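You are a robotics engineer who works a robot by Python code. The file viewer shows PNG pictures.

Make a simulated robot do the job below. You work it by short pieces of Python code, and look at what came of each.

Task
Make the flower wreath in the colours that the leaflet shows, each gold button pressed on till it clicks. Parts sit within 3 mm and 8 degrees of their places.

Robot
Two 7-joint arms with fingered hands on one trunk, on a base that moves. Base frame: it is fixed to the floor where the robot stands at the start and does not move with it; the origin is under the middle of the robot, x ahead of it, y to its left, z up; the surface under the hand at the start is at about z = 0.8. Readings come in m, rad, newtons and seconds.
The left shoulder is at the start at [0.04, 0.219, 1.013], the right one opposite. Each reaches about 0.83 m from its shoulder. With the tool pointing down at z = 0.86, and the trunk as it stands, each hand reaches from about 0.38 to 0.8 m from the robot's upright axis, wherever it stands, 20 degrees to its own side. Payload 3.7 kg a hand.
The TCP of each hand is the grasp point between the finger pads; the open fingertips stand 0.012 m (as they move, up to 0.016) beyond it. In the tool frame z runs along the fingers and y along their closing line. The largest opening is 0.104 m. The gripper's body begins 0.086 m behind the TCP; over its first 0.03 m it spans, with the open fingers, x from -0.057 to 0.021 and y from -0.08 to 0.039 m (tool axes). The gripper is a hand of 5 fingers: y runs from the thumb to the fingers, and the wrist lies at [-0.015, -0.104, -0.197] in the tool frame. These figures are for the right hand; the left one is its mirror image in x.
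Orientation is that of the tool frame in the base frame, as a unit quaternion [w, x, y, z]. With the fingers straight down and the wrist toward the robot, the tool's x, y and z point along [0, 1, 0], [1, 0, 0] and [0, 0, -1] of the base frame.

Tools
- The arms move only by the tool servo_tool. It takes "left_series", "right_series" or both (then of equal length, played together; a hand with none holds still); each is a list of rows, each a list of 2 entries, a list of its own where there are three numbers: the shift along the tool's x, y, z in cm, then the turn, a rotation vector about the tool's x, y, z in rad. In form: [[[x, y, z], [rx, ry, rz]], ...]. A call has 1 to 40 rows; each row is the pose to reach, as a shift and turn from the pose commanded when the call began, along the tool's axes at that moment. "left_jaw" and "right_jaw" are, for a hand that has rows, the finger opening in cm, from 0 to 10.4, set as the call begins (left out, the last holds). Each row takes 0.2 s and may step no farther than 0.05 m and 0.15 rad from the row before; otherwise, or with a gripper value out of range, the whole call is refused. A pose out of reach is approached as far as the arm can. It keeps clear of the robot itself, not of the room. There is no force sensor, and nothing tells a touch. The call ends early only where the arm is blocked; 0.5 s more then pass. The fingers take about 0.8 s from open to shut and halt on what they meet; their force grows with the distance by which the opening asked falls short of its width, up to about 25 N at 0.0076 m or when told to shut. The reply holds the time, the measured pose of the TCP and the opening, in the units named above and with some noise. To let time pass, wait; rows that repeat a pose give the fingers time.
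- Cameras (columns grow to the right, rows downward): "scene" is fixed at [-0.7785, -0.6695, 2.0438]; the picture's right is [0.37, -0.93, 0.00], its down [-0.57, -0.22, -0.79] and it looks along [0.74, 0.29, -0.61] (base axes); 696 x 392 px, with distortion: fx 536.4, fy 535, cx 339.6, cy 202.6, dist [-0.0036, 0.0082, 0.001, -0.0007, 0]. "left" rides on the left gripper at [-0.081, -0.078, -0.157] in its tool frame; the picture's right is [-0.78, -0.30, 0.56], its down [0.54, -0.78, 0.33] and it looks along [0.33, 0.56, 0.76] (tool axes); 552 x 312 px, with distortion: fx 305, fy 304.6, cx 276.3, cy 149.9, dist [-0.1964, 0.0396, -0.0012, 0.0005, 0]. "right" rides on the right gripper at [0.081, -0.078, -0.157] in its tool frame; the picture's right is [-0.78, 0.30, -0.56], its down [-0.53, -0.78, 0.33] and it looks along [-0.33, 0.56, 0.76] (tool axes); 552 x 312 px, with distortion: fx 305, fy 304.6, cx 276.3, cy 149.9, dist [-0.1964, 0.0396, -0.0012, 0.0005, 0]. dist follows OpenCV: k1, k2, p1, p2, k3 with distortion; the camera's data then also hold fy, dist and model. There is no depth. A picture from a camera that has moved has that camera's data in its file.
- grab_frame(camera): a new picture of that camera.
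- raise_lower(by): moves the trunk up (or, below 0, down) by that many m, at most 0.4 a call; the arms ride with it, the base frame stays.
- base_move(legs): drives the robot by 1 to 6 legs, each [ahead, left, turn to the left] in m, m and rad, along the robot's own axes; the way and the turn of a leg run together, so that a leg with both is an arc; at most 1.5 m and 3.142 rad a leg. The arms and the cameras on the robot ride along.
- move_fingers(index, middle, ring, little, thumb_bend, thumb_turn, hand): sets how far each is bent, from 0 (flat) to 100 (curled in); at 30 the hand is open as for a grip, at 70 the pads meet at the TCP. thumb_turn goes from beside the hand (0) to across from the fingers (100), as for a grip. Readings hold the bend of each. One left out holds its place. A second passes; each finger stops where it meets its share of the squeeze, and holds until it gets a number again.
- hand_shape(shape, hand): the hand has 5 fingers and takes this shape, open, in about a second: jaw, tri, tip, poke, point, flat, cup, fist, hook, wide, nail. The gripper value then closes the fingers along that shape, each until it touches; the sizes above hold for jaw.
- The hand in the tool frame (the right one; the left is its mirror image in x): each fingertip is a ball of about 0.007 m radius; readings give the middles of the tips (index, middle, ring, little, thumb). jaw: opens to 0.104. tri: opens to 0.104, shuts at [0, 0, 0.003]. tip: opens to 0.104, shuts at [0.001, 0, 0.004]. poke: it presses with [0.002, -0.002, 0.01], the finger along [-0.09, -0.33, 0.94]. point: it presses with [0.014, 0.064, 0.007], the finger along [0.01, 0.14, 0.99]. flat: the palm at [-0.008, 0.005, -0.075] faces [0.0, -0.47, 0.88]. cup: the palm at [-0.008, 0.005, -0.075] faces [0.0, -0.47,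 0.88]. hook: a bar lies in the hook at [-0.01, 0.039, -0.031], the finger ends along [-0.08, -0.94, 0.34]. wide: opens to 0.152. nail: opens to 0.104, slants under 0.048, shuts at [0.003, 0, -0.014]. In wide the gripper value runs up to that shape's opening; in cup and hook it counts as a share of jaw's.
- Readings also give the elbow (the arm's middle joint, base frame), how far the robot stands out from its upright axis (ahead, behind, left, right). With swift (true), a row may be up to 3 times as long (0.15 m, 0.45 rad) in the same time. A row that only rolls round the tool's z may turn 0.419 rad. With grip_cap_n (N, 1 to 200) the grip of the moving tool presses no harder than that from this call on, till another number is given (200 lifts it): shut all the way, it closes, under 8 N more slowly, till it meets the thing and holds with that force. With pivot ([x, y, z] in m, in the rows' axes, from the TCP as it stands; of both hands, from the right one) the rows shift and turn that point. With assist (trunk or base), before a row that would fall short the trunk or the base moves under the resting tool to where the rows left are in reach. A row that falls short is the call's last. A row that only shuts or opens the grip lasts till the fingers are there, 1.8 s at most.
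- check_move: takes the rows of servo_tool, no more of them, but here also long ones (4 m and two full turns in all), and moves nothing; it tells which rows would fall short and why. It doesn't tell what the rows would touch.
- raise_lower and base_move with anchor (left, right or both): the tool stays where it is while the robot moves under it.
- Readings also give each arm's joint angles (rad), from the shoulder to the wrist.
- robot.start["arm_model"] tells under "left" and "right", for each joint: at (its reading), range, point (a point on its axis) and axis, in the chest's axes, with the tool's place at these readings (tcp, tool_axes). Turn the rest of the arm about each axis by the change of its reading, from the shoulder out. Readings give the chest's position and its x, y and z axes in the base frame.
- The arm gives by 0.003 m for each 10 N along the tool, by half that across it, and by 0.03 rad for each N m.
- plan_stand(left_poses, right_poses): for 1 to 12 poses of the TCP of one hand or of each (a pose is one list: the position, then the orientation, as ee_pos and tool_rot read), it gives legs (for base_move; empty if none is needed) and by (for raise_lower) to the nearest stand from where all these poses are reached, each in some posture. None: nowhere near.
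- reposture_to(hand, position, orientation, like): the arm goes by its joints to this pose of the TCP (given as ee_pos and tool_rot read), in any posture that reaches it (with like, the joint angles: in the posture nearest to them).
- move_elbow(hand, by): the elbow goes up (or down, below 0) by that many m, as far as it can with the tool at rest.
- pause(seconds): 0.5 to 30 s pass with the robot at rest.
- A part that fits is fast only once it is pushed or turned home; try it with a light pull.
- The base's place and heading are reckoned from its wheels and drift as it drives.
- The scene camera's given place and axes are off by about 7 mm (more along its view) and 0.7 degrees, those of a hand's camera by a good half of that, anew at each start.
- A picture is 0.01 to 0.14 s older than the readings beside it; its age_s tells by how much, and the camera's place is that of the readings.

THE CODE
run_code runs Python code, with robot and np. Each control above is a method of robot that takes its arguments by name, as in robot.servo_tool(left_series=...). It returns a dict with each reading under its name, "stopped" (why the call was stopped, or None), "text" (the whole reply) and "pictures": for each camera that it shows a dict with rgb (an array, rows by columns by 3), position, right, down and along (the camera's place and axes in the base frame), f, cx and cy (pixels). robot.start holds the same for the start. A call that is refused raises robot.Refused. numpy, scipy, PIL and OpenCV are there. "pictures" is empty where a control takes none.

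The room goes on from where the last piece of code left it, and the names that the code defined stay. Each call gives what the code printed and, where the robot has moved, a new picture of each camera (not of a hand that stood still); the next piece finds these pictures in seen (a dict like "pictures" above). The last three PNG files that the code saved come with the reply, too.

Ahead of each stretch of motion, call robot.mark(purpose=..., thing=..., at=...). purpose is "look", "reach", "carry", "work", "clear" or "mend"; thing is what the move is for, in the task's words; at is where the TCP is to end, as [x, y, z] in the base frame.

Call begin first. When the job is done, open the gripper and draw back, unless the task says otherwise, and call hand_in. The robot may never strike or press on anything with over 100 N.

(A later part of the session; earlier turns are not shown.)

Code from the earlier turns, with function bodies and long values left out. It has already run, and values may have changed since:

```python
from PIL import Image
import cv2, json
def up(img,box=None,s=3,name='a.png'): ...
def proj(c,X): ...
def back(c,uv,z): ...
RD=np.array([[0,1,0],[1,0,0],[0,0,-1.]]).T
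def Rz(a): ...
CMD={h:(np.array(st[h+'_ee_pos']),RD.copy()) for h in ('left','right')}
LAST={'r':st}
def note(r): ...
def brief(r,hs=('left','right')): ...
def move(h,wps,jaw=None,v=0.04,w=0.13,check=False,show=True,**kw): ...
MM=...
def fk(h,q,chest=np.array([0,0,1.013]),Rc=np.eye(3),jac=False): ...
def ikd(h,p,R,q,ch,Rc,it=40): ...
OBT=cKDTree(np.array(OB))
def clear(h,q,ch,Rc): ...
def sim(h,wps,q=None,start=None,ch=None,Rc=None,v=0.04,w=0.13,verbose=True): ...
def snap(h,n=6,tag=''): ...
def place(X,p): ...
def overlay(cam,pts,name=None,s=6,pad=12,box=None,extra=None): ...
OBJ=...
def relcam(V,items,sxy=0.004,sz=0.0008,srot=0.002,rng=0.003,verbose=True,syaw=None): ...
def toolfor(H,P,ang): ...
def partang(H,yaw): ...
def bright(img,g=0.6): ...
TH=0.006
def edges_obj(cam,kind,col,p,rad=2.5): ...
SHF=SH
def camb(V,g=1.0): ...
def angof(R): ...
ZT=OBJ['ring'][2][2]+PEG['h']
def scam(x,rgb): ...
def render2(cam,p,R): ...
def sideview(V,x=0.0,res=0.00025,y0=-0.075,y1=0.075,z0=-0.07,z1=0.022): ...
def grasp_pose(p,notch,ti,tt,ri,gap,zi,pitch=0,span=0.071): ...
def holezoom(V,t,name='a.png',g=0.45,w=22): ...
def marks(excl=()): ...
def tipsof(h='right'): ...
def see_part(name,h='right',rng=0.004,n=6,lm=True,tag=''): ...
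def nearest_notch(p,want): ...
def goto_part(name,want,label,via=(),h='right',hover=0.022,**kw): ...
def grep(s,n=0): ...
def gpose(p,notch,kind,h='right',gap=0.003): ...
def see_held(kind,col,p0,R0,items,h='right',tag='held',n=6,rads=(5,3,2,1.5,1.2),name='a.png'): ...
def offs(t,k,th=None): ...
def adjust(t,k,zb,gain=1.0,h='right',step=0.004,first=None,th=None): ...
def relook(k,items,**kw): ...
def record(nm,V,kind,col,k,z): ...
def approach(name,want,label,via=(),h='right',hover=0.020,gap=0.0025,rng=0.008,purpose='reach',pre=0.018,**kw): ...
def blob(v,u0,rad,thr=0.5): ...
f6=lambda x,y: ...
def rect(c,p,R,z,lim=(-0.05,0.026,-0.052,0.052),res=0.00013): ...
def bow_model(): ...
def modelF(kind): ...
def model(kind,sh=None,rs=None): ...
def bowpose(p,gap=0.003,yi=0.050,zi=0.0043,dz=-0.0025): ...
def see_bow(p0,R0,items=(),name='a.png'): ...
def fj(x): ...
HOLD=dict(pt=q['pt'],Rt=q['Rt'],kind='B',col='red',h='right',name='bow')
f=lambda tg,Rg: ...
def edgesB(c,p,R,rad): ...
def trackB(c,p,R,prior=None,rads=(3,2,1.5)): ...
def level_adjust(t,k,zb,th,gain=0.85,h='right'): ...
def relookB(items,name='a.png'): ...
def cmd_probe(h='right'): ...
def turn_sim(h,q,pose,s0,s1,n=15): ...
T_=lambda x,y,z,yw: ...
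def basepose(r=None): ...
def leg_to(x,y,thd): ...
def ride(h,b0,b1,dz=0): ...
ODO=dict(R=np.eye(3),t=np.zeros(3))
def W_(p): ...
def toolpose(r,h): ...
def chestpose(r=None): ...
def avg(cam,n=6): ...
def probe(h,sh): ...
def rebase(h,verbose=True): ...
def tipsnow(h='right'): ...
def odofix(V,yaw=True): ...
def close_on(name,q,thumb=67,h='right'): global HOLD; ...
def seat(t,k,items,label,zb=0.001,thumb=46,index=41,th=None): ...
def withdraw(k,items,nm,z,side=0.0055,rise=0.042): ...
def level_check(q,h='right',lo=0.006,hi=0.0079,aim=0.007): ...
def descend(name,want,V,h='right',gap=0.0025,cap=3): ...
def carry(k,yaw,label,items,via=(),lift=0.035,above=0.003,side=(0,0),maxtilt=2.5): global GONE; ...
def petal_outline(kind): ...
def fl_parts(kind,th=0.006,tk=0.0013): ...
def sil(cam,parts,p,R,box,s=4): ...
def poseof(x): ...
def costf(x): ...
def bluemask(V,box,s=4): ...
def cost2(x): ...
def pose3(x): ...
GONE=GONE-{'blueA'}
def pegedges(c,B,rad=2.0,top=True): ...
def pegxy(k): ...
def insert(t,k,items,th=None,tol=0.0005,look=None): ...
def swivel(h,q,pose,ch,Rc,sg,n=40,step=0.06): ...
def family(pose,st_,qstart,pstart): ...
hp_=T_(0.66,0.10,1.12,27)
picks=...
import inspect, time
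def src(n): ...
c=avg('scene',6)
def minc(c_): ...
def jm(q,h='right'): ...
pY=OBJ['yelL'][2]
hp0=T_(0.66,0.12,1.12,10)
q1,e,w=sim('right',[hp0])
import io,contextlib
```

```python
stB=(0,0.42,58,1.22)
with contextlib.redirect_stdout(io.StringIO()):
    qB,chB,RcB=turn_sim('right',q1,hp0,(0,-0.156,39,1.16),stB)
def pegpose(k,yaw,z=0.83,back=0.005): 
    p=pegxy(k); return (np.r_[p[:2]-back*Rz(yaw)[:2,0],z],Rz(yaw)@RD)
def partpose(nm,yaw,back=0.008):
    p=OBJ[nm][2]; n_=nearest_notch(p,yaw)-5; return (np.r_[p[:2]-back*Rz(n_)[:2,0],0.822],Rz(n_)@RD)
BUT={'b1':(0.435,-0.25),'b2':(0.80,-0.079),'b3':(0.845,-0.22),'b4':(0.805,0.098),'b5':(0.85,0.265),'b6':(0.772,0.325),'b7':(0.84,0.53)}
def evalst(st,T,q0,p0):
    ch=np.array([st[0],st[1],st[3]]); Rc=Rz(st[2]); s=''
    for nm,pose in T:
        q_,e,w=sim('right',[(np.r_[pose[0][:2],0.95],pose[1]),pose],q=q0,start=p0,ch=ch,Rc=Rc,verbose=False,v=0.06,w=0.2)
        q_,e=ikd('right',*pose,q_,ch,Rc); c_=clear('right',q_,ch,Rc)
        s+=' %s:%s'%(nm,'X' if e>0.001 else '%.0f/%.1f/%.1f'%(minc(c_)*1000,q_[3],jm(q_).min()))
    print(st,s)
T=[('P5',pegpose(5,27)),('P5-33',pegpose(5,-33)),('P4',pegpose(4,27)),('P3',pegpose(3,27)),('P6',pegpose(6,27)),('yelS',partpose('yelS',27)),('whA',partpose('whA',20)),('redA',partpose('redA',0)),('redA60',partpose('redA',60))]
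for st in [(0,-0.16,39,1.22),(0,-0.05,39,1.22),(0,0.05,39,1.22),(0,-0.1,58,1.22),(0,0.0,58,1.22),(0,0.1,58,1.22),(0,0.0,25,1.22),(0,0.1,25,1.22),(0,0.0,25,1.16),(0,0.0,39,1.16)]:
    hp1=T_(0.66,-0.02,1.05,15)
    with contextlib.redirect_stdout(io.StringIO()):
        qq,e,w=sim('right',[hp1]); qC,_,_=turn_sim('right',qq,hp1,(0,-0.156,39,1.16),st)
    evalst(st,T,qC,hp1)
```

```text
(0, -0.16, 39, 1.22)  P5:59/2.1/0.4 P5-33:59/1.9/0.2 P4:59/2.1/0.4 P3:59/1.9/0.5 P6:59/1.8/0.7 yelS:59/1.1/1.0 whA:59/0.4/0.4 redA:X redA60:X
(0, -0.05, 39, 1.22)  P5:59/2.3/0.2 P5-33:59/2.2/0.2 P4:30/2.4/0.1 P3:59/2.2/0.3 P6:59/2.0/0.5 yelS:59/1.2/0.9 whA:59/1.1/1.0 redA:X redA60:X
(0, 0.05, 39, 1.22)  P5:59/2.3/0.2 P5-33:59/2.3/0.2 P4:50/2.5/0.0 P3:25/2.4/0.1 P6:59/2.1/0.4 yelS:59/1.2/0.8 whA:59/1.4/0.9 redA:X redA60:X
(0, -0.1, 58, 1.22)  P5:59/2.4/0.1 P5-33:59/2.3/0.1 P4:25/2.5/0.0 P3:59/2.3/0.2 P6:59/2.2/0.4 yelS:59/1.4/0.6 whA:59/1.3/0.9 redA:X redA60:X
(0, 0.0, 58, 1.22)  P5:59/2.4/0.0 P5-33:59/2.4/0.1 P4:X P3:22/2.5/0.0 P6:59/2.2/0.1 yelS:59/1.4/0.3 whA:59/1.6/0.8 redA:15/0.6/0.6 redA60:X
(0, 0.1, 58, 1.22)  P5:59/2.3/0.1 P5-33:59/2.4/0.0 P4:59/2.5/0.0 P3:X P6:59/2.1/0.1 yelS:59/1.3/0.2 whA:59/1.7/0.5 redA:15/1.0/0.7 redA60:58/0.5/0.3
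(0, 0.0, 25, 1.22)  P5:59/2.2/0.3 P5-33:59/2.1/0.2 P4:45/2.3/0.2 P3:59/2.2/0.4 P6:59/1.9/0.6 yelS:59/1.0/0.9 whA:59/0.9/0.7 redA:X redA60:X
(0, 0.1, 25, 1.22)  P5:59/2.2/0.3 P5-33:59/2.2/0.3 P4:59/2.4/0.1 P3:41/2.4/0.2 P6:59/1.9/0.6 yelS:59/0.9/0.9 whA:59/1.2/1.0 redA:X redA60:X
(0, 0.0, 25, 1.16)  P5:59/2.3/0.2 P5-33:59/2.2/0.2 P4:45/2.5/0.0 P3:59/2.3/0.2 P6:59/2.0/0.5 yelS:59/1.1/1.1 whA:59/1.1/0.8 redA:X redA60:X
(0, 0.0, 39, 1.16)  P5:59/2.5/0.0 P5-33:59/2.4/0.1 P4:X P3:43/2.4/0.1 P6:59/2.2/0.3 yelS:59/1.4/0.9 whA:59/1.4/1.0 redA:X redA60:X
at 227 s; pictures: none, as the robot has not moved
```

```python
c=avg('scene',6); im=np.array(Image.fromarray(bright(c['rgb'],0.8)).resize((1392,784),Image.LANCZOS))
for P,col in (([0,0.42,0],(255,0,0)),([0,0.68,0],(255,0,0)),([0.26,0.42,0],(255,0,0)),([-0.23,1.0,1.18],(0,0,255)),([-0.23,1.0,0],(0,255,0)),([0.3,0.42,0.8],(0,255,255))):
    u=proj(c,np.array(P,float))*2; print(P,u); cv2.circle(im,(int(u[0]),int(u[1])),6,col,2)
Image.fromarray(im).save('a.png')
l=avg('left',3); up(l['rgb'],None,2,'b.png'); print(l['position'],l['along'])
print({k:v for k,v in LAST['r'].items() if k not in('text','pictures')})
```

```text
[0, 0.42, 0] [313.04061236 872.07336501]
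[0, 0.68, 0] [208.04215057 828.13181658]
[0.26, 0.42, 0] [387.21111349 765.50346761]
[-0.23, 1.0, 1.18] [-351.30226875  404.86485349]
[-0.23, 1.0, 0] [ -1.94308031 873.83644601]
[0.3, 0.42, 0.8] [324.12052591 478.29969066]
[-0.06424566  0.35065253  1.2799    ] [ 0.34574423  0.54887337 -0.761     ]
{'stopped': None, 'time_s': 226.7, 'left_ee_pos': [-0.0298, 0.4531, 1.1199], 'left_tool_rot': [0.003, 0.522, 0.853, 0.0], 'left_gripper_width': 0.1037, 'left_shape': 'jaw', 'left_bend': [30.0, 30.0, 30.0, 30.0, 30.0, 97.0], 'left_fingertips': [[-0.0057, 0.0578, 0.0034], [0.0112, 0.0594, 0.0045], [0.0286, 0.06, 0.0001], [0.0431, 0.0571, -0.0187], [0.0001, -0.0595, 0.0018]], 'left_joint angles': [1.449, 1.744, -0.927, 1.806, 1.791, -1.424, -0.086], 'left_elbow': [-0.3326, 0.2608, 1.1758], 'right_ee_pos': [0.5429, 0.1153, 0.8708], 'right_tool_rot': [-0.03, 0.528, 0.848, -0.034], 'right_gripper_width': 0.0732, 'right_shape': 'fingers', 'right_bend': [42.0, 100.0, 100.0, 100.0, 42.0, 100.0], 'right_fingertips': [[0.0068, 0.044, 0.0042], [-0.0095, -0.0067, -0.0583], [-0.0248, -0.0101, -0.062], [-0.0363, -0.0087, -0.0673], [0.0001, -0.0436, 0.0033]], 'right_joint angles': [1.391, 0.522, -1.564, 1.482, 0.89, -1.278, 1.304], 'right_elbow': [0.4763, -0.2332, 1.1066], "right joints allow a turn about the tool's z of": [1.396, -1.92], 'trunk travel left (down, up)': [-0.399, 0.073], 'robot x, y, heading': [0.0013, -0.1596, 0.678], 'stands out': [0.655, 0.346, 0.594, 0.424], 'chest position': [-0.0006, -0.1527, 1.1595], 'chest axes': [[0.7767, 0.6298, -0.0015], [-0.6298, 0.7767, -0.0015], [0.0002, 0.0021, 1.0]]}
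at 227 s; pictures: a.png, b.png
```

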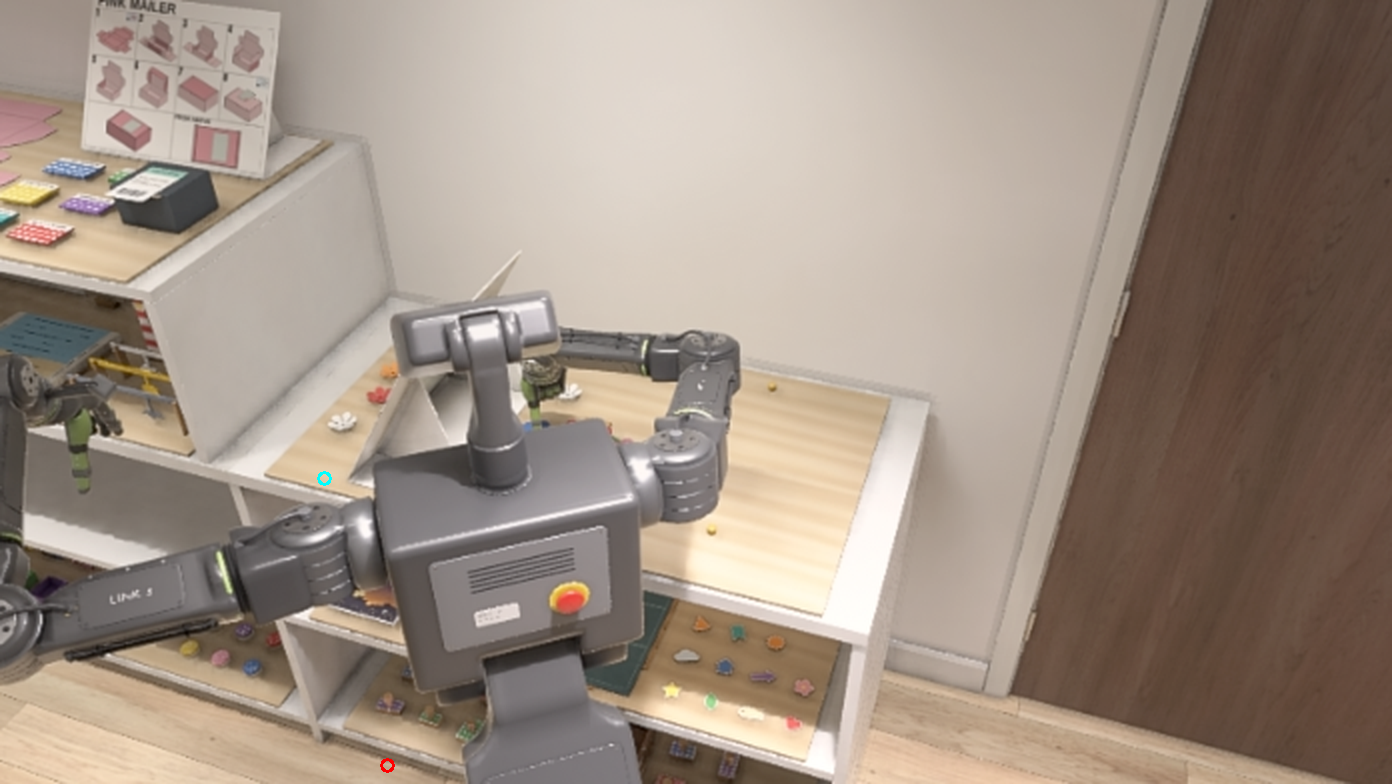

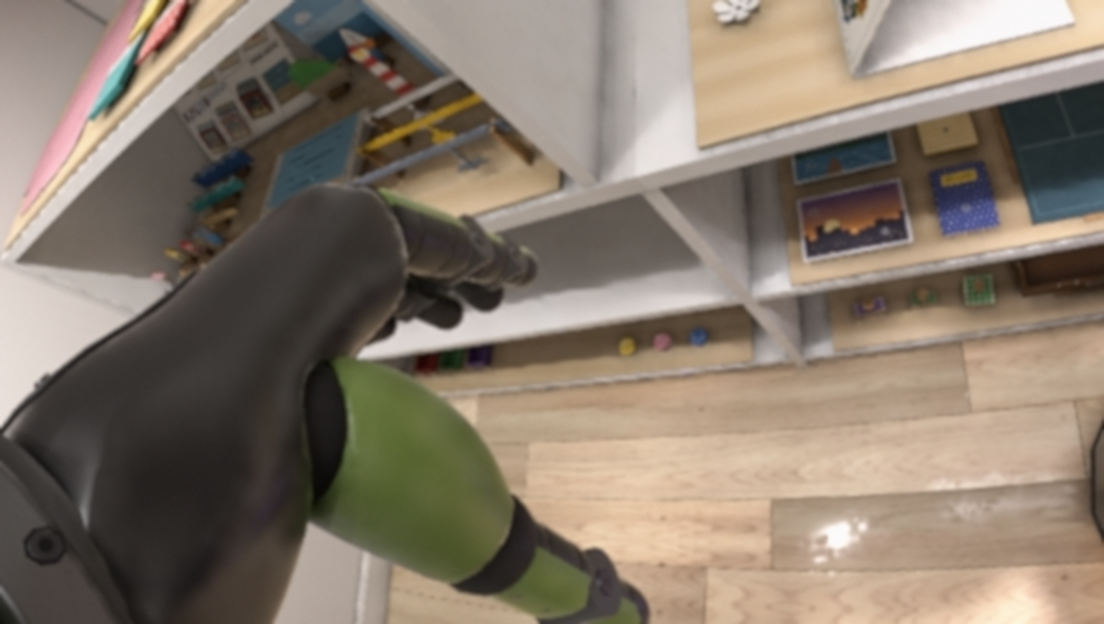

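```python
for u,z in (((390,600),0),((392,400),0),((8,258),1.155),((802,365),0),((392,398),0.0)):
    print(u,back(l,np.array(u)/2,z))
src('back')
```

```text
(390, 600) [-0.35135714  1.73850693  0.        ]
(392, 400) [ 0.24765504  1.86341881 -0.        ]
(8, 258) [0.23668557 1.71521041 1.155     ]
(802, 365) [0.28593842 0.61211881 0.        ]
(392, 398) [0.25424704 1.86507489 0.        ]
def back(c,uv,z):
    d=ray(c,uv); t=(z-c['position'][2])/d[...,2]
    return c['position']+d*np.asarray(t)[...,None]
at 227 s; pictures: none, as the robot has not moved
```

```python
tgY=gpose(pY,nearest_notch(pY,-6),'L',gap=0.0025)
robot.mark(purpose='reach',thing='large yellow flower',at=tgY[0].tolist())
c0=LAST['r']['chest position'][2]
r=note(robot.raise_lower(by=0.06)); brief(r,('right',))
dz=r['chest position'][2]-c0
for h in ('left','right'): CMD[h]=(CMD[h][0]+[0,0,dz],CMD[h][1])
rebase('right')
hp0=T_(0.68,0.13,1.12,8)
W=[T_(0.57,0.115,1.0,22),hp0]
q1,e,w=sim('right',W)
q2,ch2,Rc2=turn_sim('right',q1,hp0,(0,-0.156,39,1.22),(-0.005,0,58,1.22)); q3,ch2,Rc2=turn_sim('right',q2,hp0,(-0.005,0,58,1.22),(-0.005,0.42,58,1.22))
if e<0.002 and w['leaf']>0.03:
    r=move('right',W,v=0.045)
```

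```text
t 228.1 stopped None base [0.0013, -0.1596, 0.678] chest [0.0007, -0.1529, 1.2199]
  right [0.54143476 0.12110124 0.9297    ] err mm [ 0.9 -1.3 57.7] rot err [-0.004  0.001 -0.002] w 0.0732 elbow [0.4765, -0.2331, 1.1685] q [1.388, 0.52, -1.566, 1.48, 0.887, -1.276, 1.306]
right rebase n 9 res 0.0007 vs CMD [ 0.6 -1.6 -2.5] [0.0008 0.0001 0.0004] vs measured [-0.3 -0.3  0.2] [ 0.0044 -0.0005  0.0019]
right err 0.0001 {'leaf': 0.072, 'wall': 0.176, 'box': 0.431, 'body': 0.11, 'table': 0.251, 'cam': 0.059} q [ 1.7   0.3  -1.47  0.8   1.01 -1.43  1.04] elbow [ 0.454 -0.159  1.263]
  turn err 0.0 {'leaf': 0.126, 'wall': 0.176, 'box': 0.431, 'body': 0.115, 'table': 0.341, 'cam': 0.059} [ 1.72  1.35 -1.43  1.71  1.04 -1.6   1.15]
  turn err 0.0 {'leaf': 0.087, 'wall': 0.176, 'box': 0.255, 'body': 0.183, 'table': 0.301, 'cam': 0.059} [ 1.82  2.25 -1.27  1.59  1.31 -1.43  0.13]
t 229.8 stopped None base [0.0013, -0.1596, 0.678] chest [0.0001, -0.1503, 1.2217]
  right [0.67910351 0.13056725 1.1188    ] err mm [-0.9  0.6 -1.2] rot err [-0.     0.003  0.003] w 0.0732 elbow [0.4545, -0.1689, 1.2588] q [1.686, 0.309, -1.433, 0.82, 0.977, -1.438, 1.038]
at 230 s; pictures: scene, right, left
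```

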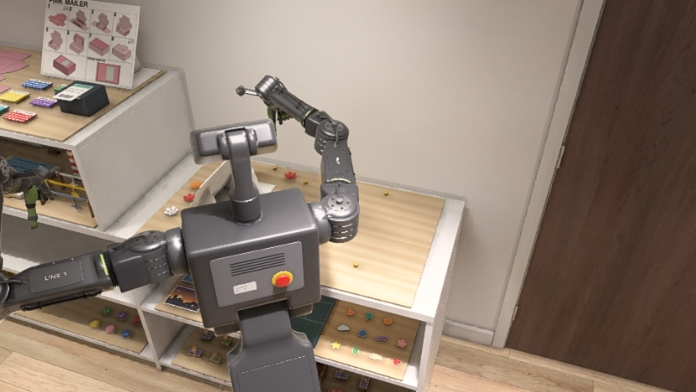

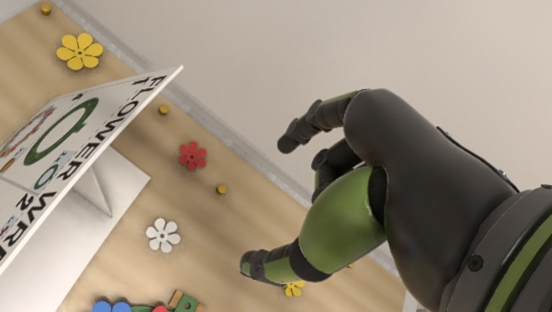

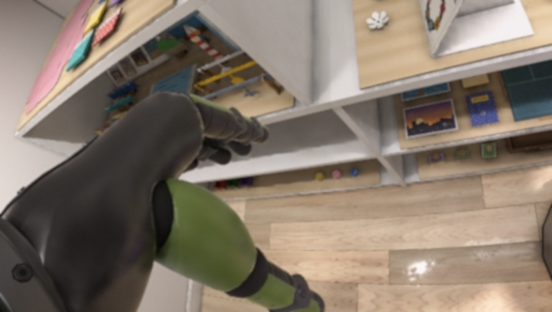

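```python
Vhi=snap('right',8,'high A'); print(Vhi['id'])
q2,ch2,Rc2=turn_sim('right',np.array(LAST['r']['right_joint angles']),hp0,(0,-0.156,39,1.22),(-0.005,0.13,58,1.22))
pr=(hp0[0]+[0,0.29,0],hp0[1]); 
for y in np.linspace(0,0.29,7): print(round(y,2),{k:round(float(v),3) for k,v in clear('right',q2,ch2+[0,y,0],Rc2).items()})
q3,e,w=sim('right',[(tgY[0]+[-0.03,0,0.18],tgY[1]),tgY],q=q2,start=pr,ch=ch2+[0,0.29,0],Rc=Rc2)
```

```text
168
  turn err 0.0 {'leaf': 0.126, 'wall': 0.176, 'box': 0.431, 'body': 0.12, 'table': 0.341, 'cam': 0.059} [ 1.69  1.73 -1.35  1.87  1.11 -1.54  0.95]
0.0 {'leaf': 0.126, 'wall': 0.176, 'box': 0.431, 'body': 0.225, 'table': 0.341, 'cam': 0.059}
0.05 {'leaf': 0.092, 'wall': 0.175, 'box': 0.384, 'body': 0.225, 'table': 0.341, 'cam': 0.059}
0.1 {'leaf': 0.07, 'wall': 0.173, 'box': 0.338, 'body': 0.225, 'table': 0.341, 'cam': 0.059}
0.14 {'leaf': 0.072, 'wall': 0.172, 'box': 0.293, 'body': 0.225, 'table': 0.341, 'cam': 0.059}
0.19 {'leaf': 0.082, 'wall': 0.171, 'box': 0.249, 'body': 0.225, 'table': 0.341, 'cam': 0.059}
0.24 {'leaf': 0.091, 'wall': 0.17, 'box': 0.206, 'body': 0.225, 'table': 0.341, 'cam': 0.059}
0.29 {'leaf': 0.087, 'wall': 0.169, 'box': 0.166, 'body': 0.225, 'table': 0.341, 'cam': 0.059}
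right err 0.0001 {'leaf': 0.033, 'wall': 0.026, 'box': 0.104, 'body': 0.207, 'table': 0.105, 'cam': 0.059} q [ 1.16  1.22 -1.78  0.93  1.1  -0.66  1.27] elbow [0.509 0.279 1.167]
at 230 s; pictures: none, as the robot has not moved
```

```python
b0=basepose(); leg=leg_to(-0.008,0.13,58); print(leg)
r=note(robot.base_move(legs=[leg],anchor='right')); brief(r,('right',)); b1=basepose()
ride('left',b0,b1); rebase('right')
V=snap('right',6,'high mid'); 
X=OBT.data; top_=X[X[:,2]>X[:,2].max()-0.004]; print(top_.min(0),top_.max(0))
overlay(camb(V),top_,'a.png',2,box=(0,0,552,312))
```

```text
[0.21145190968847682, 0.20007238355546683, 0.33429096615671117]
t 236.3 stopped None base [-0.0092, 0.14, 1.013] chest [-0.0113, 0.139, 1.2192]
  right [0.67949031 0.13446859 1.1205    ] err mm [-0.5  4.5  0.5] rot err [-0.002  0.001 -0.002] w 0.0732 elbow [0.4413, -0.1438, 1.2238] q [1.644, 1.758, -1.306, 1.859, 1.127, -1.517, 0.916]
right rebase n 9 res 0.0003 vs CMD [-1.3  4.3 -1. ] [-0.0006  0.0003  0.0003] vs measured [-0.8 -0.1 -1.5] [ 0.0009 -0.001   0.0021]
[0.32  0.24  1.075] [0.76  0.252 1.075]
at 236 s; pictures: scene, left, a.png
```

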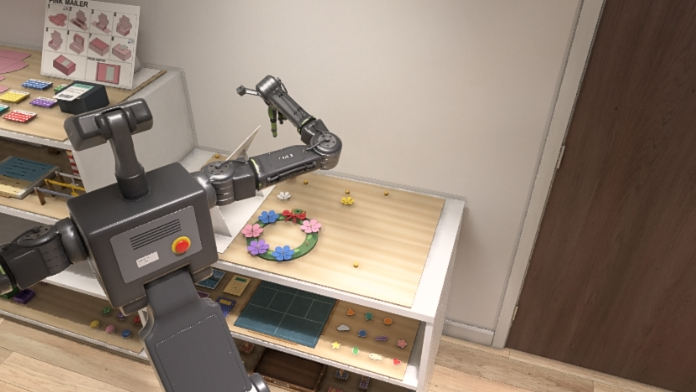

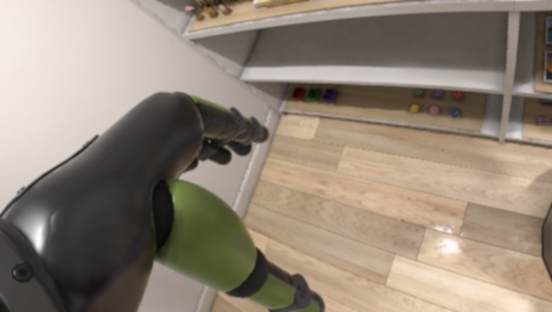

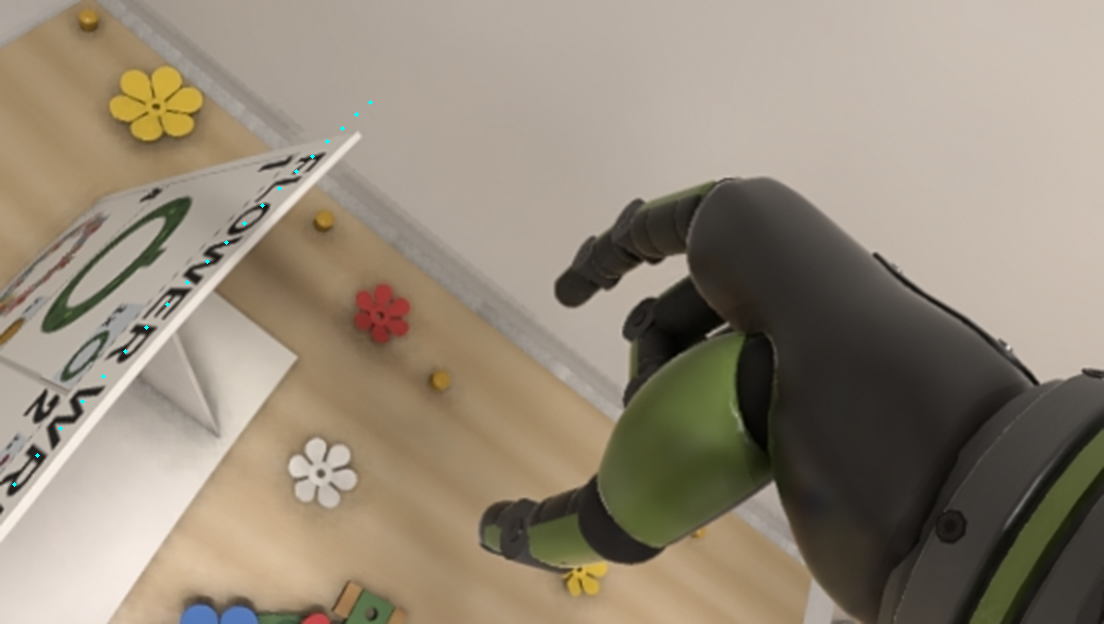

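```python
q_=np.array(LAST['r']['right_joint angles']); ch,Rc=chestpose()
print([round(float(clear('right',q_,ch+[0,y,0],Rc)['leaf']),3) for y in np.linspace(0,0.28,8)])
b0=basepose(); leg=leg_to(-0.008,0.42,58); print(leg)
r=note(robot.base_move(legs=[leg])); b1=basepose(); ride('left',b0,b1); ride('right',b0,b1); brief(r,('right',))
r=note(robot.move_fingers(hand='right',index=44,thumb_bend=44,thumb_turn=100)); rebase('right')
V=snap('right',8,'high B'); print(V['id'])
relcam(V,['yelL','redB','org','whB'],sxy=0.02,syaw=0.02,rng=0.012)
overlay(camb(V),np.vstack([place(model(OBJ[n][0])[0],OBJ[n][2]) for n in ('yelL','org','redB')]),'a.png',2,box=(0,0,552,312))
```

```text
[0.125, 0.097, 0.076, 0.069, 0.075, 0.086, 0.089, 0.087]
[0.23814160158641995, 0.14727532338586544, -0.0007090338432886867]
t 238.8 stopped None base [-0.0033, 0.4245, 1.014] chest [-0.0101, 0.429, 1.2192]
  right [0.67971281 0.42327099 1.1203    ] err mm [-4.9  3.7  1.3] rot err [-0.002  0.002 -0.003] w 0.0732 elbow [0.4435, 0.1427, 1.2207] q [1.644, 1.756, -1.306, 1.859, 1.127, -1.517, 0.916]
right rebase n 9 res 0.0003 vs CMD [-5.8  2.1 -0. ] [ 0.0004  0.0002 -0.0011] vs measured [-0.6 -0.8  0.1] [ 0.0028 -0.0021  0.002 ]
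170
  landmarks [('yelL', 66), ('redB', 40), ('org', 66)] rms 0.23 d [ 2.4 -8.8 -0.7  0.2  1.6  2.9]
at 240 s; pictures: scene, right, left, a.png
```

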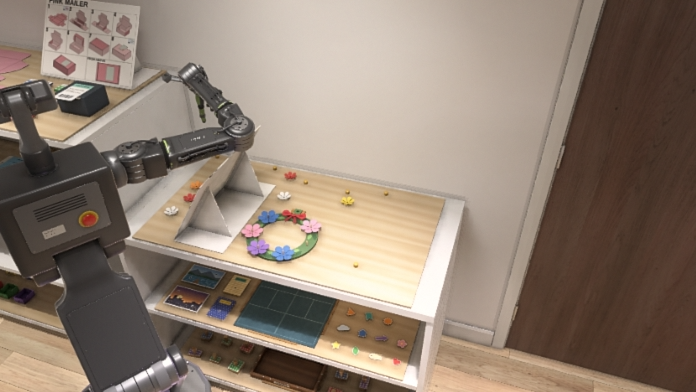

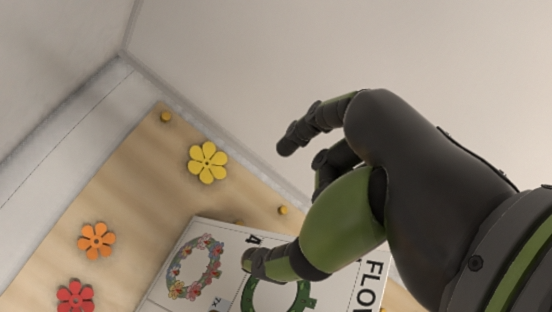

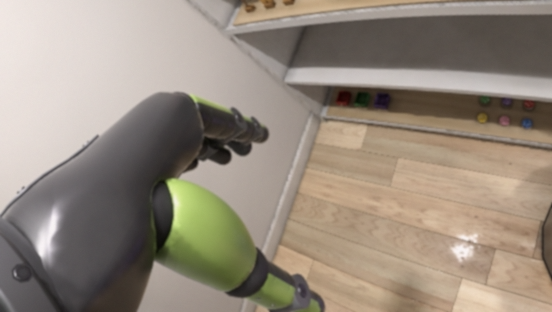

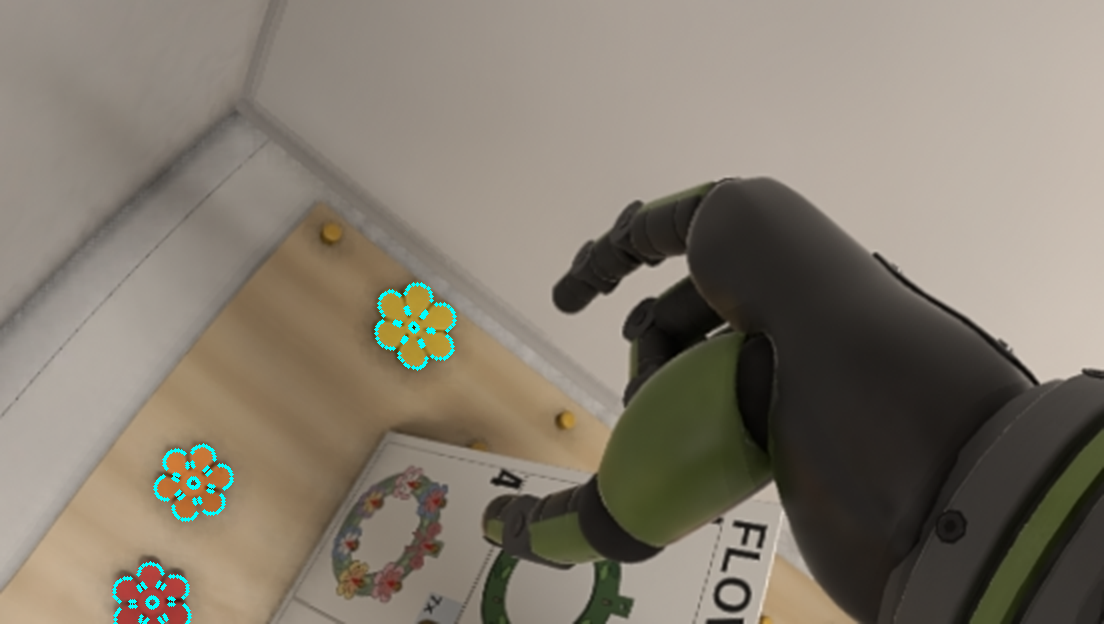

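```python
odofix(V)
V=snap('right',12,'high B2'); relcam(V,['yelL','redB','org']); c=camb(V)
up(bright(c['rgb'],0.8),(100,30,330,230),6,'a.png')
pts=[]
for x in (0.87,0.89,0.91):
    pts+= [[x,y,0.8089] for y in np.linspace(0.25,0.65,9)]
overlay(c,np.array(pts),'b.png',6,box=(100,30,330,230))
```

```text
ODO [ 0.0034 -0.007   0.    ] 0.361
  landmarks [('yelL', 66), ('redB', 40), ('org', 66)] rms 0.23 d [-0.  -0.  -0.7  0.2  1.6 -0. ]
at 240 s; pictures: a.png, b.png
```

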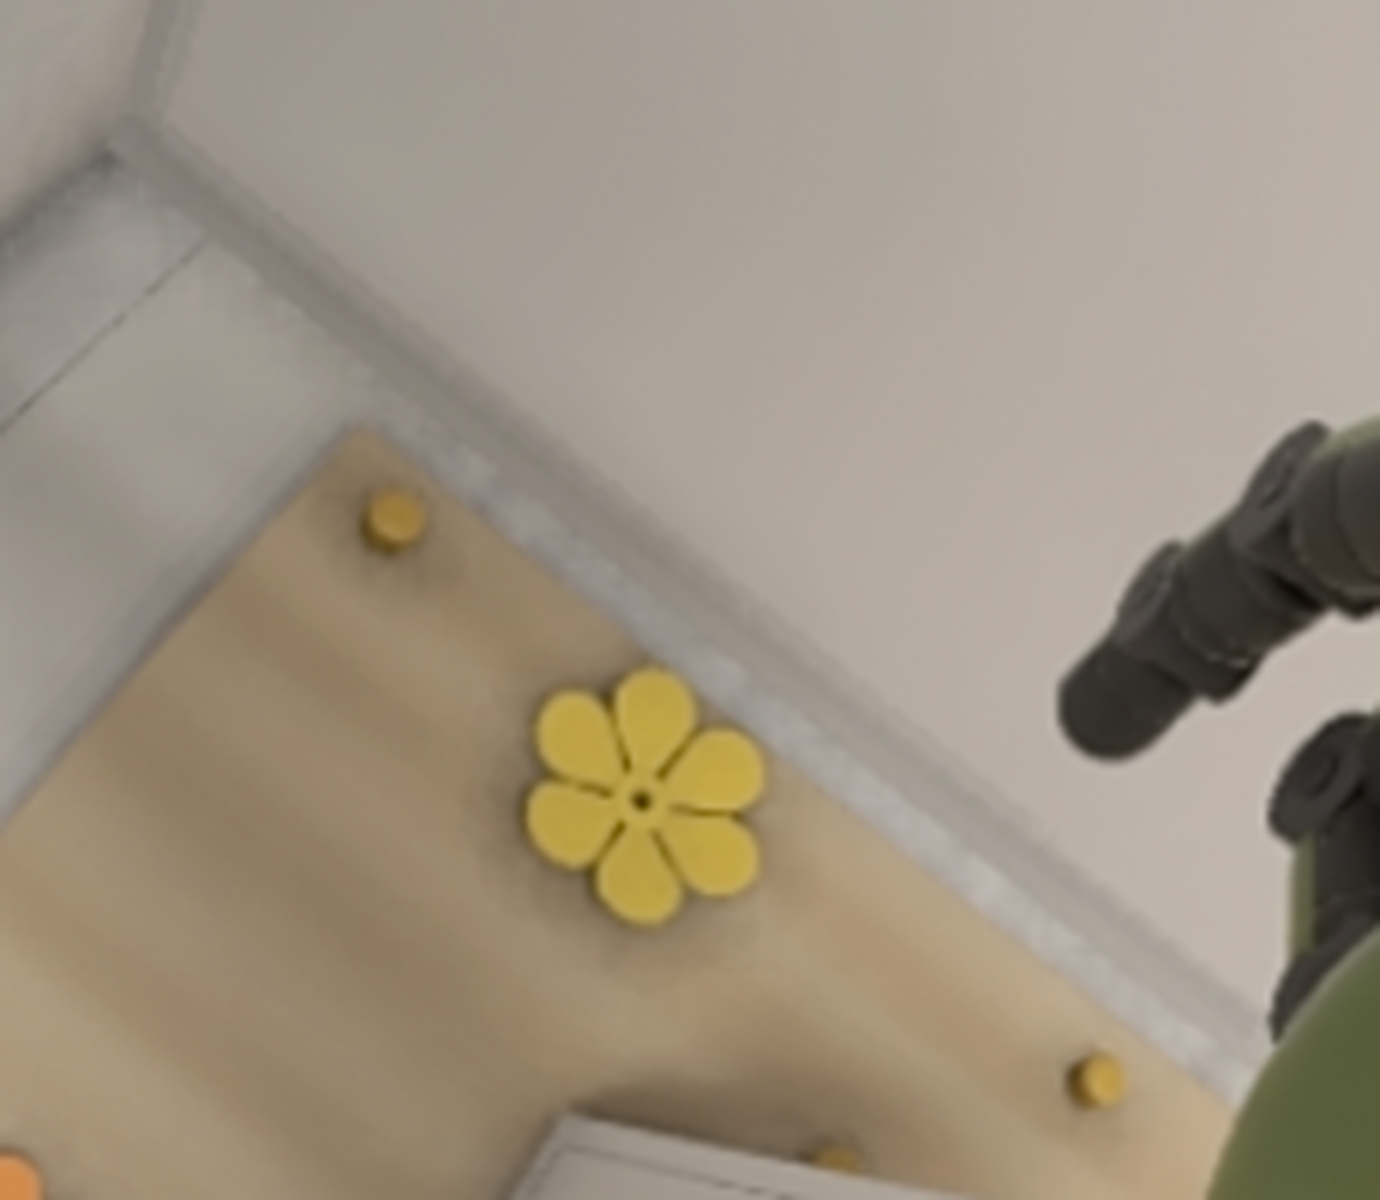

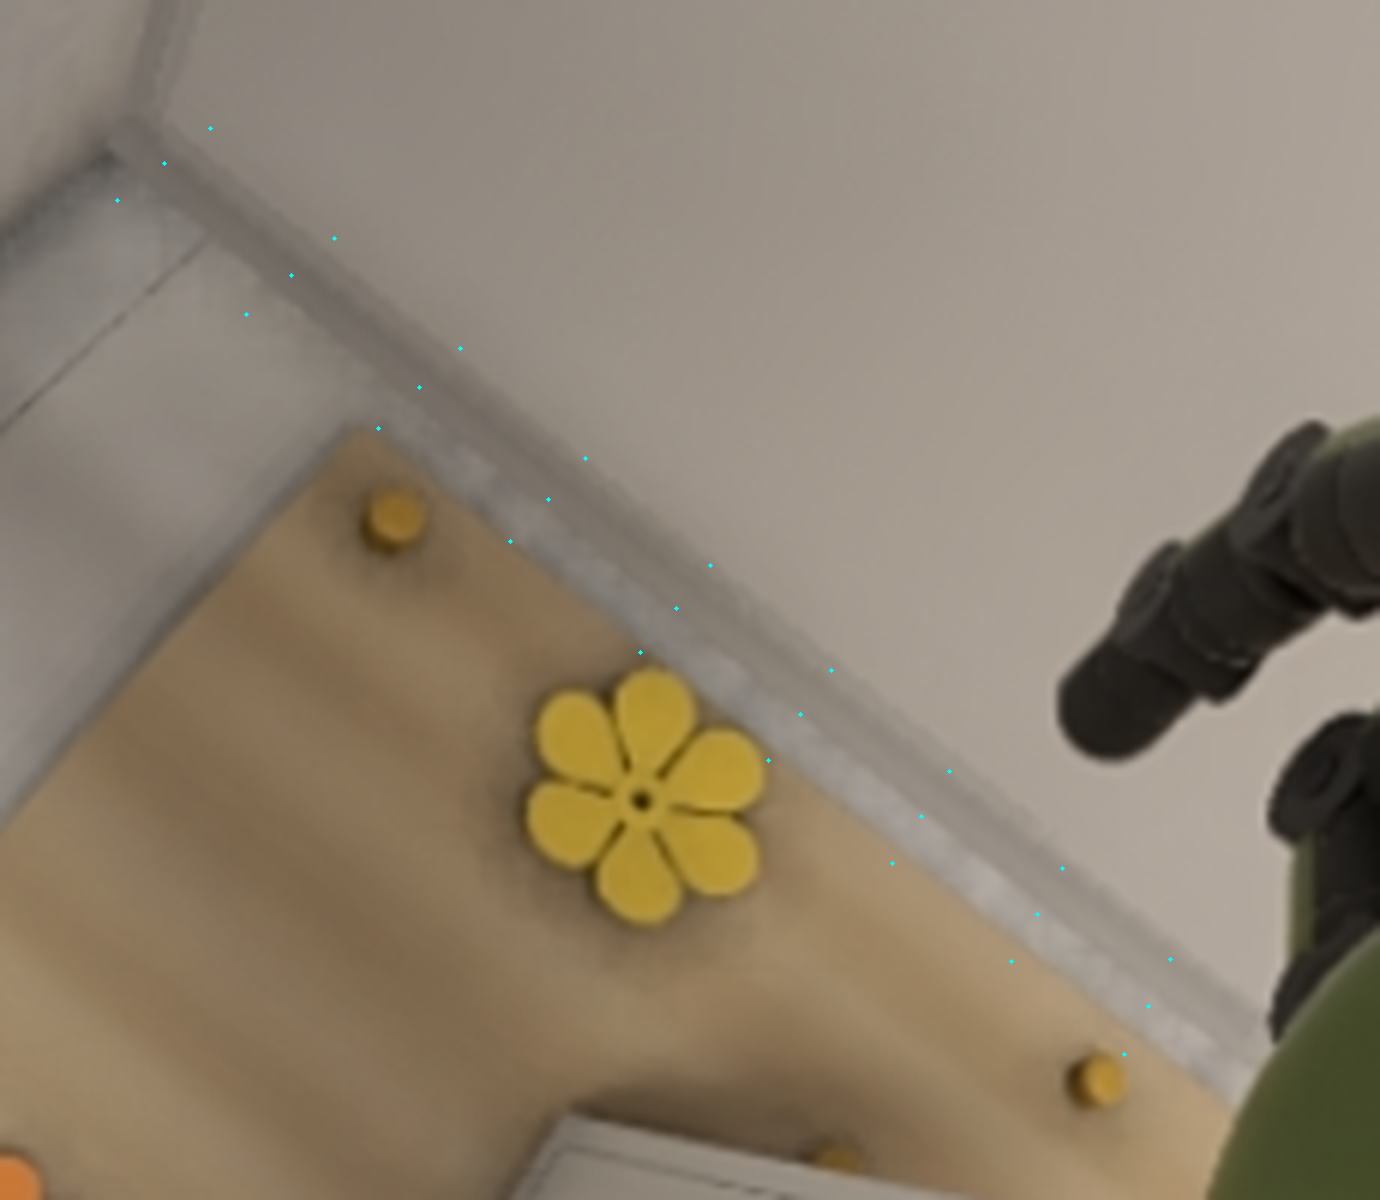

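```python
tgY=gpose(pY,nearest_notch(pY,-6),'L',gap=0.0025)
via=[(tgY[0]+[-0.04,0.003,0.17],tgY[1],0.05)]
p0,R0=CMD['right']; robot_ok=move('right',via+[(tgY[0]+[0,0,0.02],tgY[1])],check=True)
V,q=approach('yelL',-6,'large yellow flower',via=via)
```

```text
8 rows; every row is in reach
right fingertips at the last pose, as now bent (base frame): [[0.867, 0.425, 0.838], [0.818, 0.414, 0.9], [0.813, 0.4, 0.904], [0.813, 0.389, 0.909], [0.784, 0.428, 0.839]]
right err 0.0001 {'leaf': 0.032, 'wall': 0.026, 'box': 0.101, 'body': 0.208, 'table': 0.105, 'cam': 0.059} q [ 1.14  1.23 -1.74  0.91  1.1  -0.66  1.25] elbow [0.506 0.281 1.164]
t 242.8 stopped None base [-0.0034, 0.4244, 1.014] chest [-0.0093, 0.4267, 1.2176]
  right [0.82641514 0.42142606 0.841     ] err mm [ 0.1 -0.6 -0.8] rot err [ 0.003 -0.     0.003] w 0.0683 elbow [0.5037, 0.2744, 1.1739] q [1.178, 1.281, -1.716, 0.981, 1.086, -0.71, 1.23]
no landmarks
   yelL [0.8307 0.4246 0.8149] 28.7 rms 0.3 111 d [0. 0. 0. 0. 0. 0.] tips [(0.0368, 29.4, 0.0215), (0.0461, 29.5, 0.0225)]
  tips [[0.0057, 0.0409, 0.0039], [-0.0106, -0.0066, -0.0581], [-0.0005, -0.0419, 0.0029]]
  free fit [-0.5  0.6  1.9]
no landmarks
  at [0.8301 0.4245 0.8162] axis [0.002 0.011 1.   ] ang 28.8 rms 0.3 99 in tool [0.0023 0.0024 0.0065] 
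  tips [[0.0067, 0.0408, 0.0039], [0.0006, -0.042, 0.0029]] r,z [[0.0387, 0.0027], [0.0445, 0.0036]]
  hub depth in the tool 0.0065
at 244 s; pictures: scene, right, a.png
```

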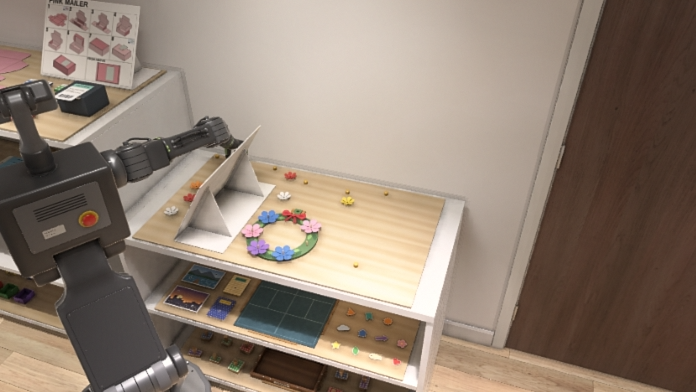

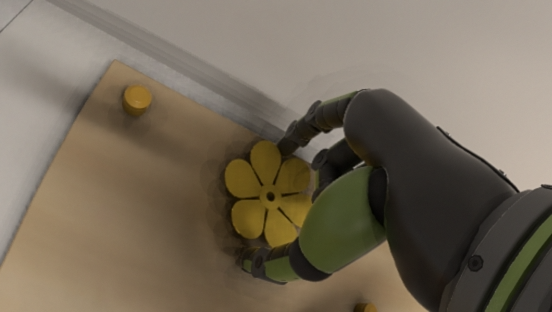

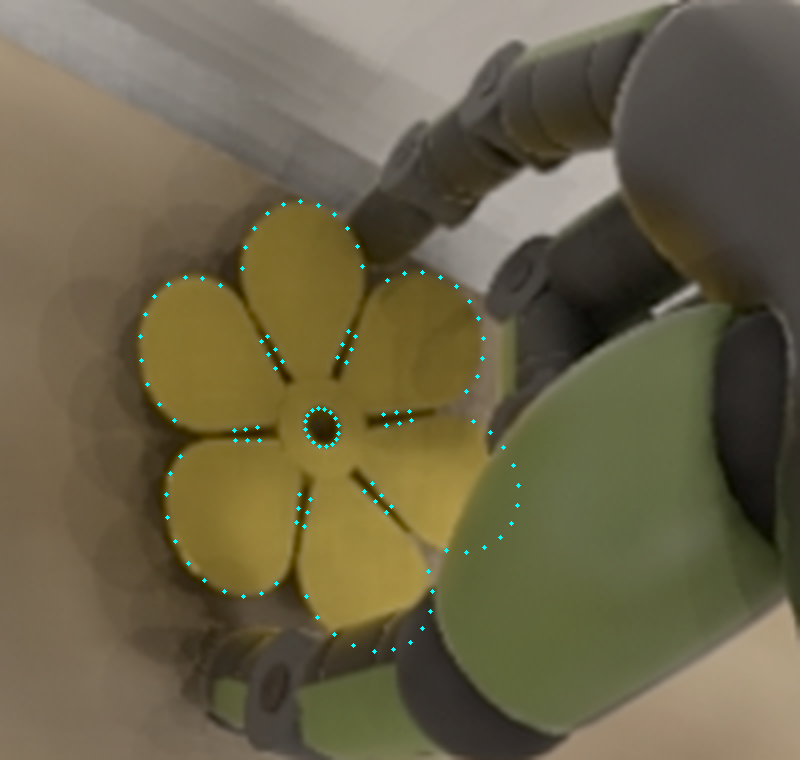

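```python
V,q=close_on('yelL',q,thumb=65)
print(LAST['r']['right_bend'])
```

```text
no landmarks
  at [0.834  0.4244 0.8158] axis [0.009 0.009 1.   ] ang 30.1 rms 0.28 94 in tool [0.0022 0.0066 0.0074] 
  tips [[0.0058, 0.0419, 0.0039], [-0.002, -0.0286, 0.0029]] r,z [[0.0355, 0.0039], [0.0355, 0.0043]]
  span 0.071
[43.0, 100.0, 100.0, 100.0, 49.0, 100.0]
at 245 s; pictures: scene, right, a.png
```

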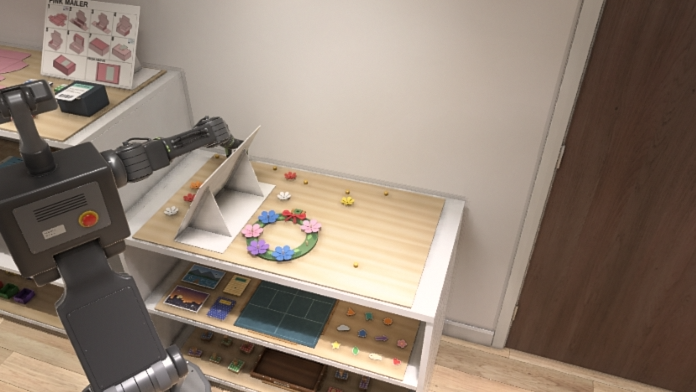

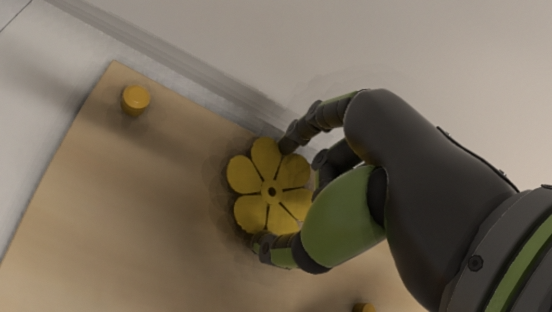

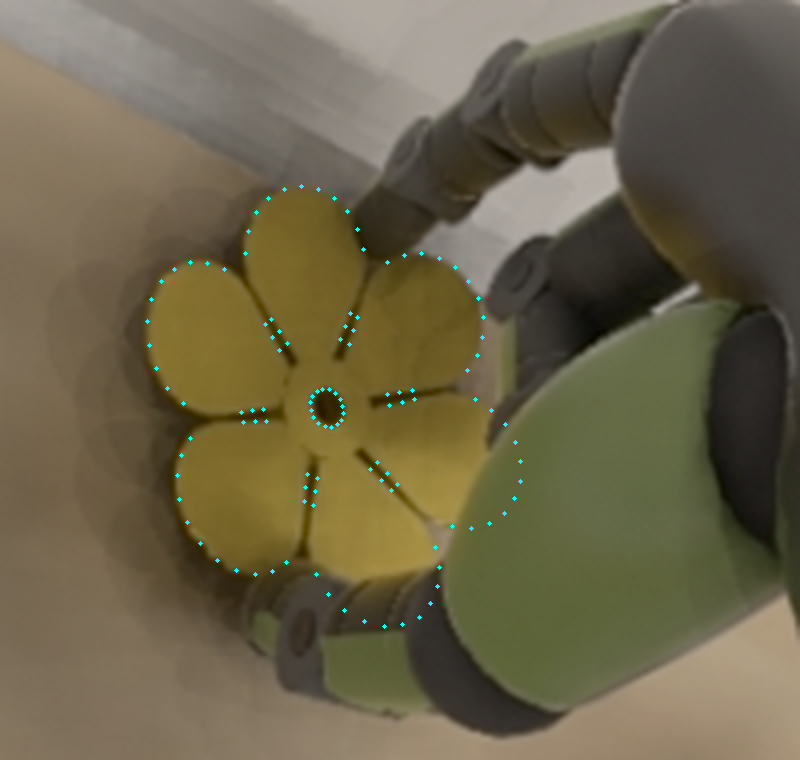

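```python
H=HOLD; GONE=GONE|{'yelL'}; h='right'
p_,R_=CMD[h]
hi=(np.array([0.70,0.43,1.125]),Rz(8)@RD)
W0=[(p_+[0,0,0.012],R_,0.008),(p_+[-0.006,0,0.035],R_,0.025)]
W1=[(p_+[-0.03,0.004,0.14],R_,0.04),(hi[0],hi[1],0.045)]
qh,e,w=sim(h,W0+W1); ch,Rc=chestpose()
print('ride',[round(float(clear('right',qh,ch-[0,y,0],Rc)['leaf']),3) for y in np.linspace(0,0.6,10)])
T=[('P5',pegpose(5,27)),('P5-3',pegpose(5,-3)),('P4',pegpose(4,27)),('P3',pegpose(3,27)),('P6',pegpose(6,27)),('yelS',partpose('yelS',27)),('whA',partpose('whA',20))]
for st in [(0,-0.15,58,1.22),(0,-0.2,58,1.22),(0,-0.25,58,1.22),(0,-0.15,45,1.22)]:
    dR=Rz(st[2]-58); evalst(st,T,qh,(dR@(hi[0]-[0,0.424,0])+[st[0],st[1],0],dR@hi[1]))
tgP,RgP=toolfor(H,np.r_[pegxy(5)[:2],ZT+TH+0.003],partang(H,10)); print(tgP,angof(RgP@RD.T))
if e<0.002 and w['leaf']>0.02:
    robot.mark(purpose='carry',thing='large yellow flower',at=tgP.tolist())
    r=move(h,W0,show=False); pt,Rt=CMD[h]
    V,q=see_held(H['kind'],H['col'],pt+Rt@H['pt'],Rt@H['Rt'],marks(),h=h)
    dt=np.degrees(np.arccos(np.clip(q['Rt'][:,2]@H['Rt'][:,2],-1,1))); print('tilt change',round(dt,1),(q['pt']-H['pt'])*1000)
    if dt<2.5 and np.linalg.norm(q['pt']-H['pt'])<0.003:
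        H.update(pt=q['pt'],Rt=q['Rt']); r=move(h,W1); pt,Rt=CMD[h]
        V,q=see_held(H['kind'],H['col'],pt+Rt@H['pt'],Rt@H['Rt'],marks(),h=h)
```

```text
right err 0.0001 {'leaf': 0.032, 'wall': 0.025, 'box': 0.1, 'body': 0.209, 'table': 0.112, 'cam': 0.059} q [ 1.68  1.67 -1.33  1.77  1.1  -1.53  0.9 ] elbow [0.462 0.161 1.222]
ride [0.085, 0.092, 0.079, 0.075, 0.105, 0.157, 0.216, 0.274, 0.325, 0.38]
(0, -0.15, 58, 1.22)  P5:59/2.3/0.2 P5-3:59/2.3/0.2 P4:39/2.4/0.1 P3:59/2.1/0.4 P6:59/2.1/0.4 yelS:59/1.4/0.7 whA:59/1.1/0.9
(0, -0.2, 58, 1.22)  P5:59/2.3/0.3 P5-3:59/2.2/0.3 P4:59/2.2/0.3 P3:59/2.0/0.4 P6:59/2.0/0.5 yelS:59/1.4/0.8 whA:59/0.9/0.9
(0, -0.25, 58, 1.22)  P5:59/2.1/0.4 P5-3:59/2.0/0.3 P4:59/2.1/0.4 P3:59/1.8/0.5 P6:59/1.9/0.6 yelS:59/1.3/0.8 whA:59/0.5/0.5
(0, -0.15, 45, 1.22)  P5:59/2.2/0.3 P5-3:59/2.1/0.3 P4:59/2.2/0.3 P3:59/2.0/0.5 P6:59/1.9/0.6 yelS:59/1.2/0.9 whA:59/0.8/0.8
[ 0.45320485 -0.06755234  0.8547029 ] 26.334640765138076
no landmarks
lost
Traceback (most recent call last):
  File "code196", line 16, in <module>
    dt=np.degrees(np.arccos(np.clip(q['Rt'][:,2]@H['Rt'][:,2],-1,1))); print('tilt change',round(dt,1),(q['pt']-H['pt'])*1000)
                                    ~^^^^^^
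TypeError: 'NoneType' object is not subscriptable
at 247 s; pictures: scene, right, a.png
```

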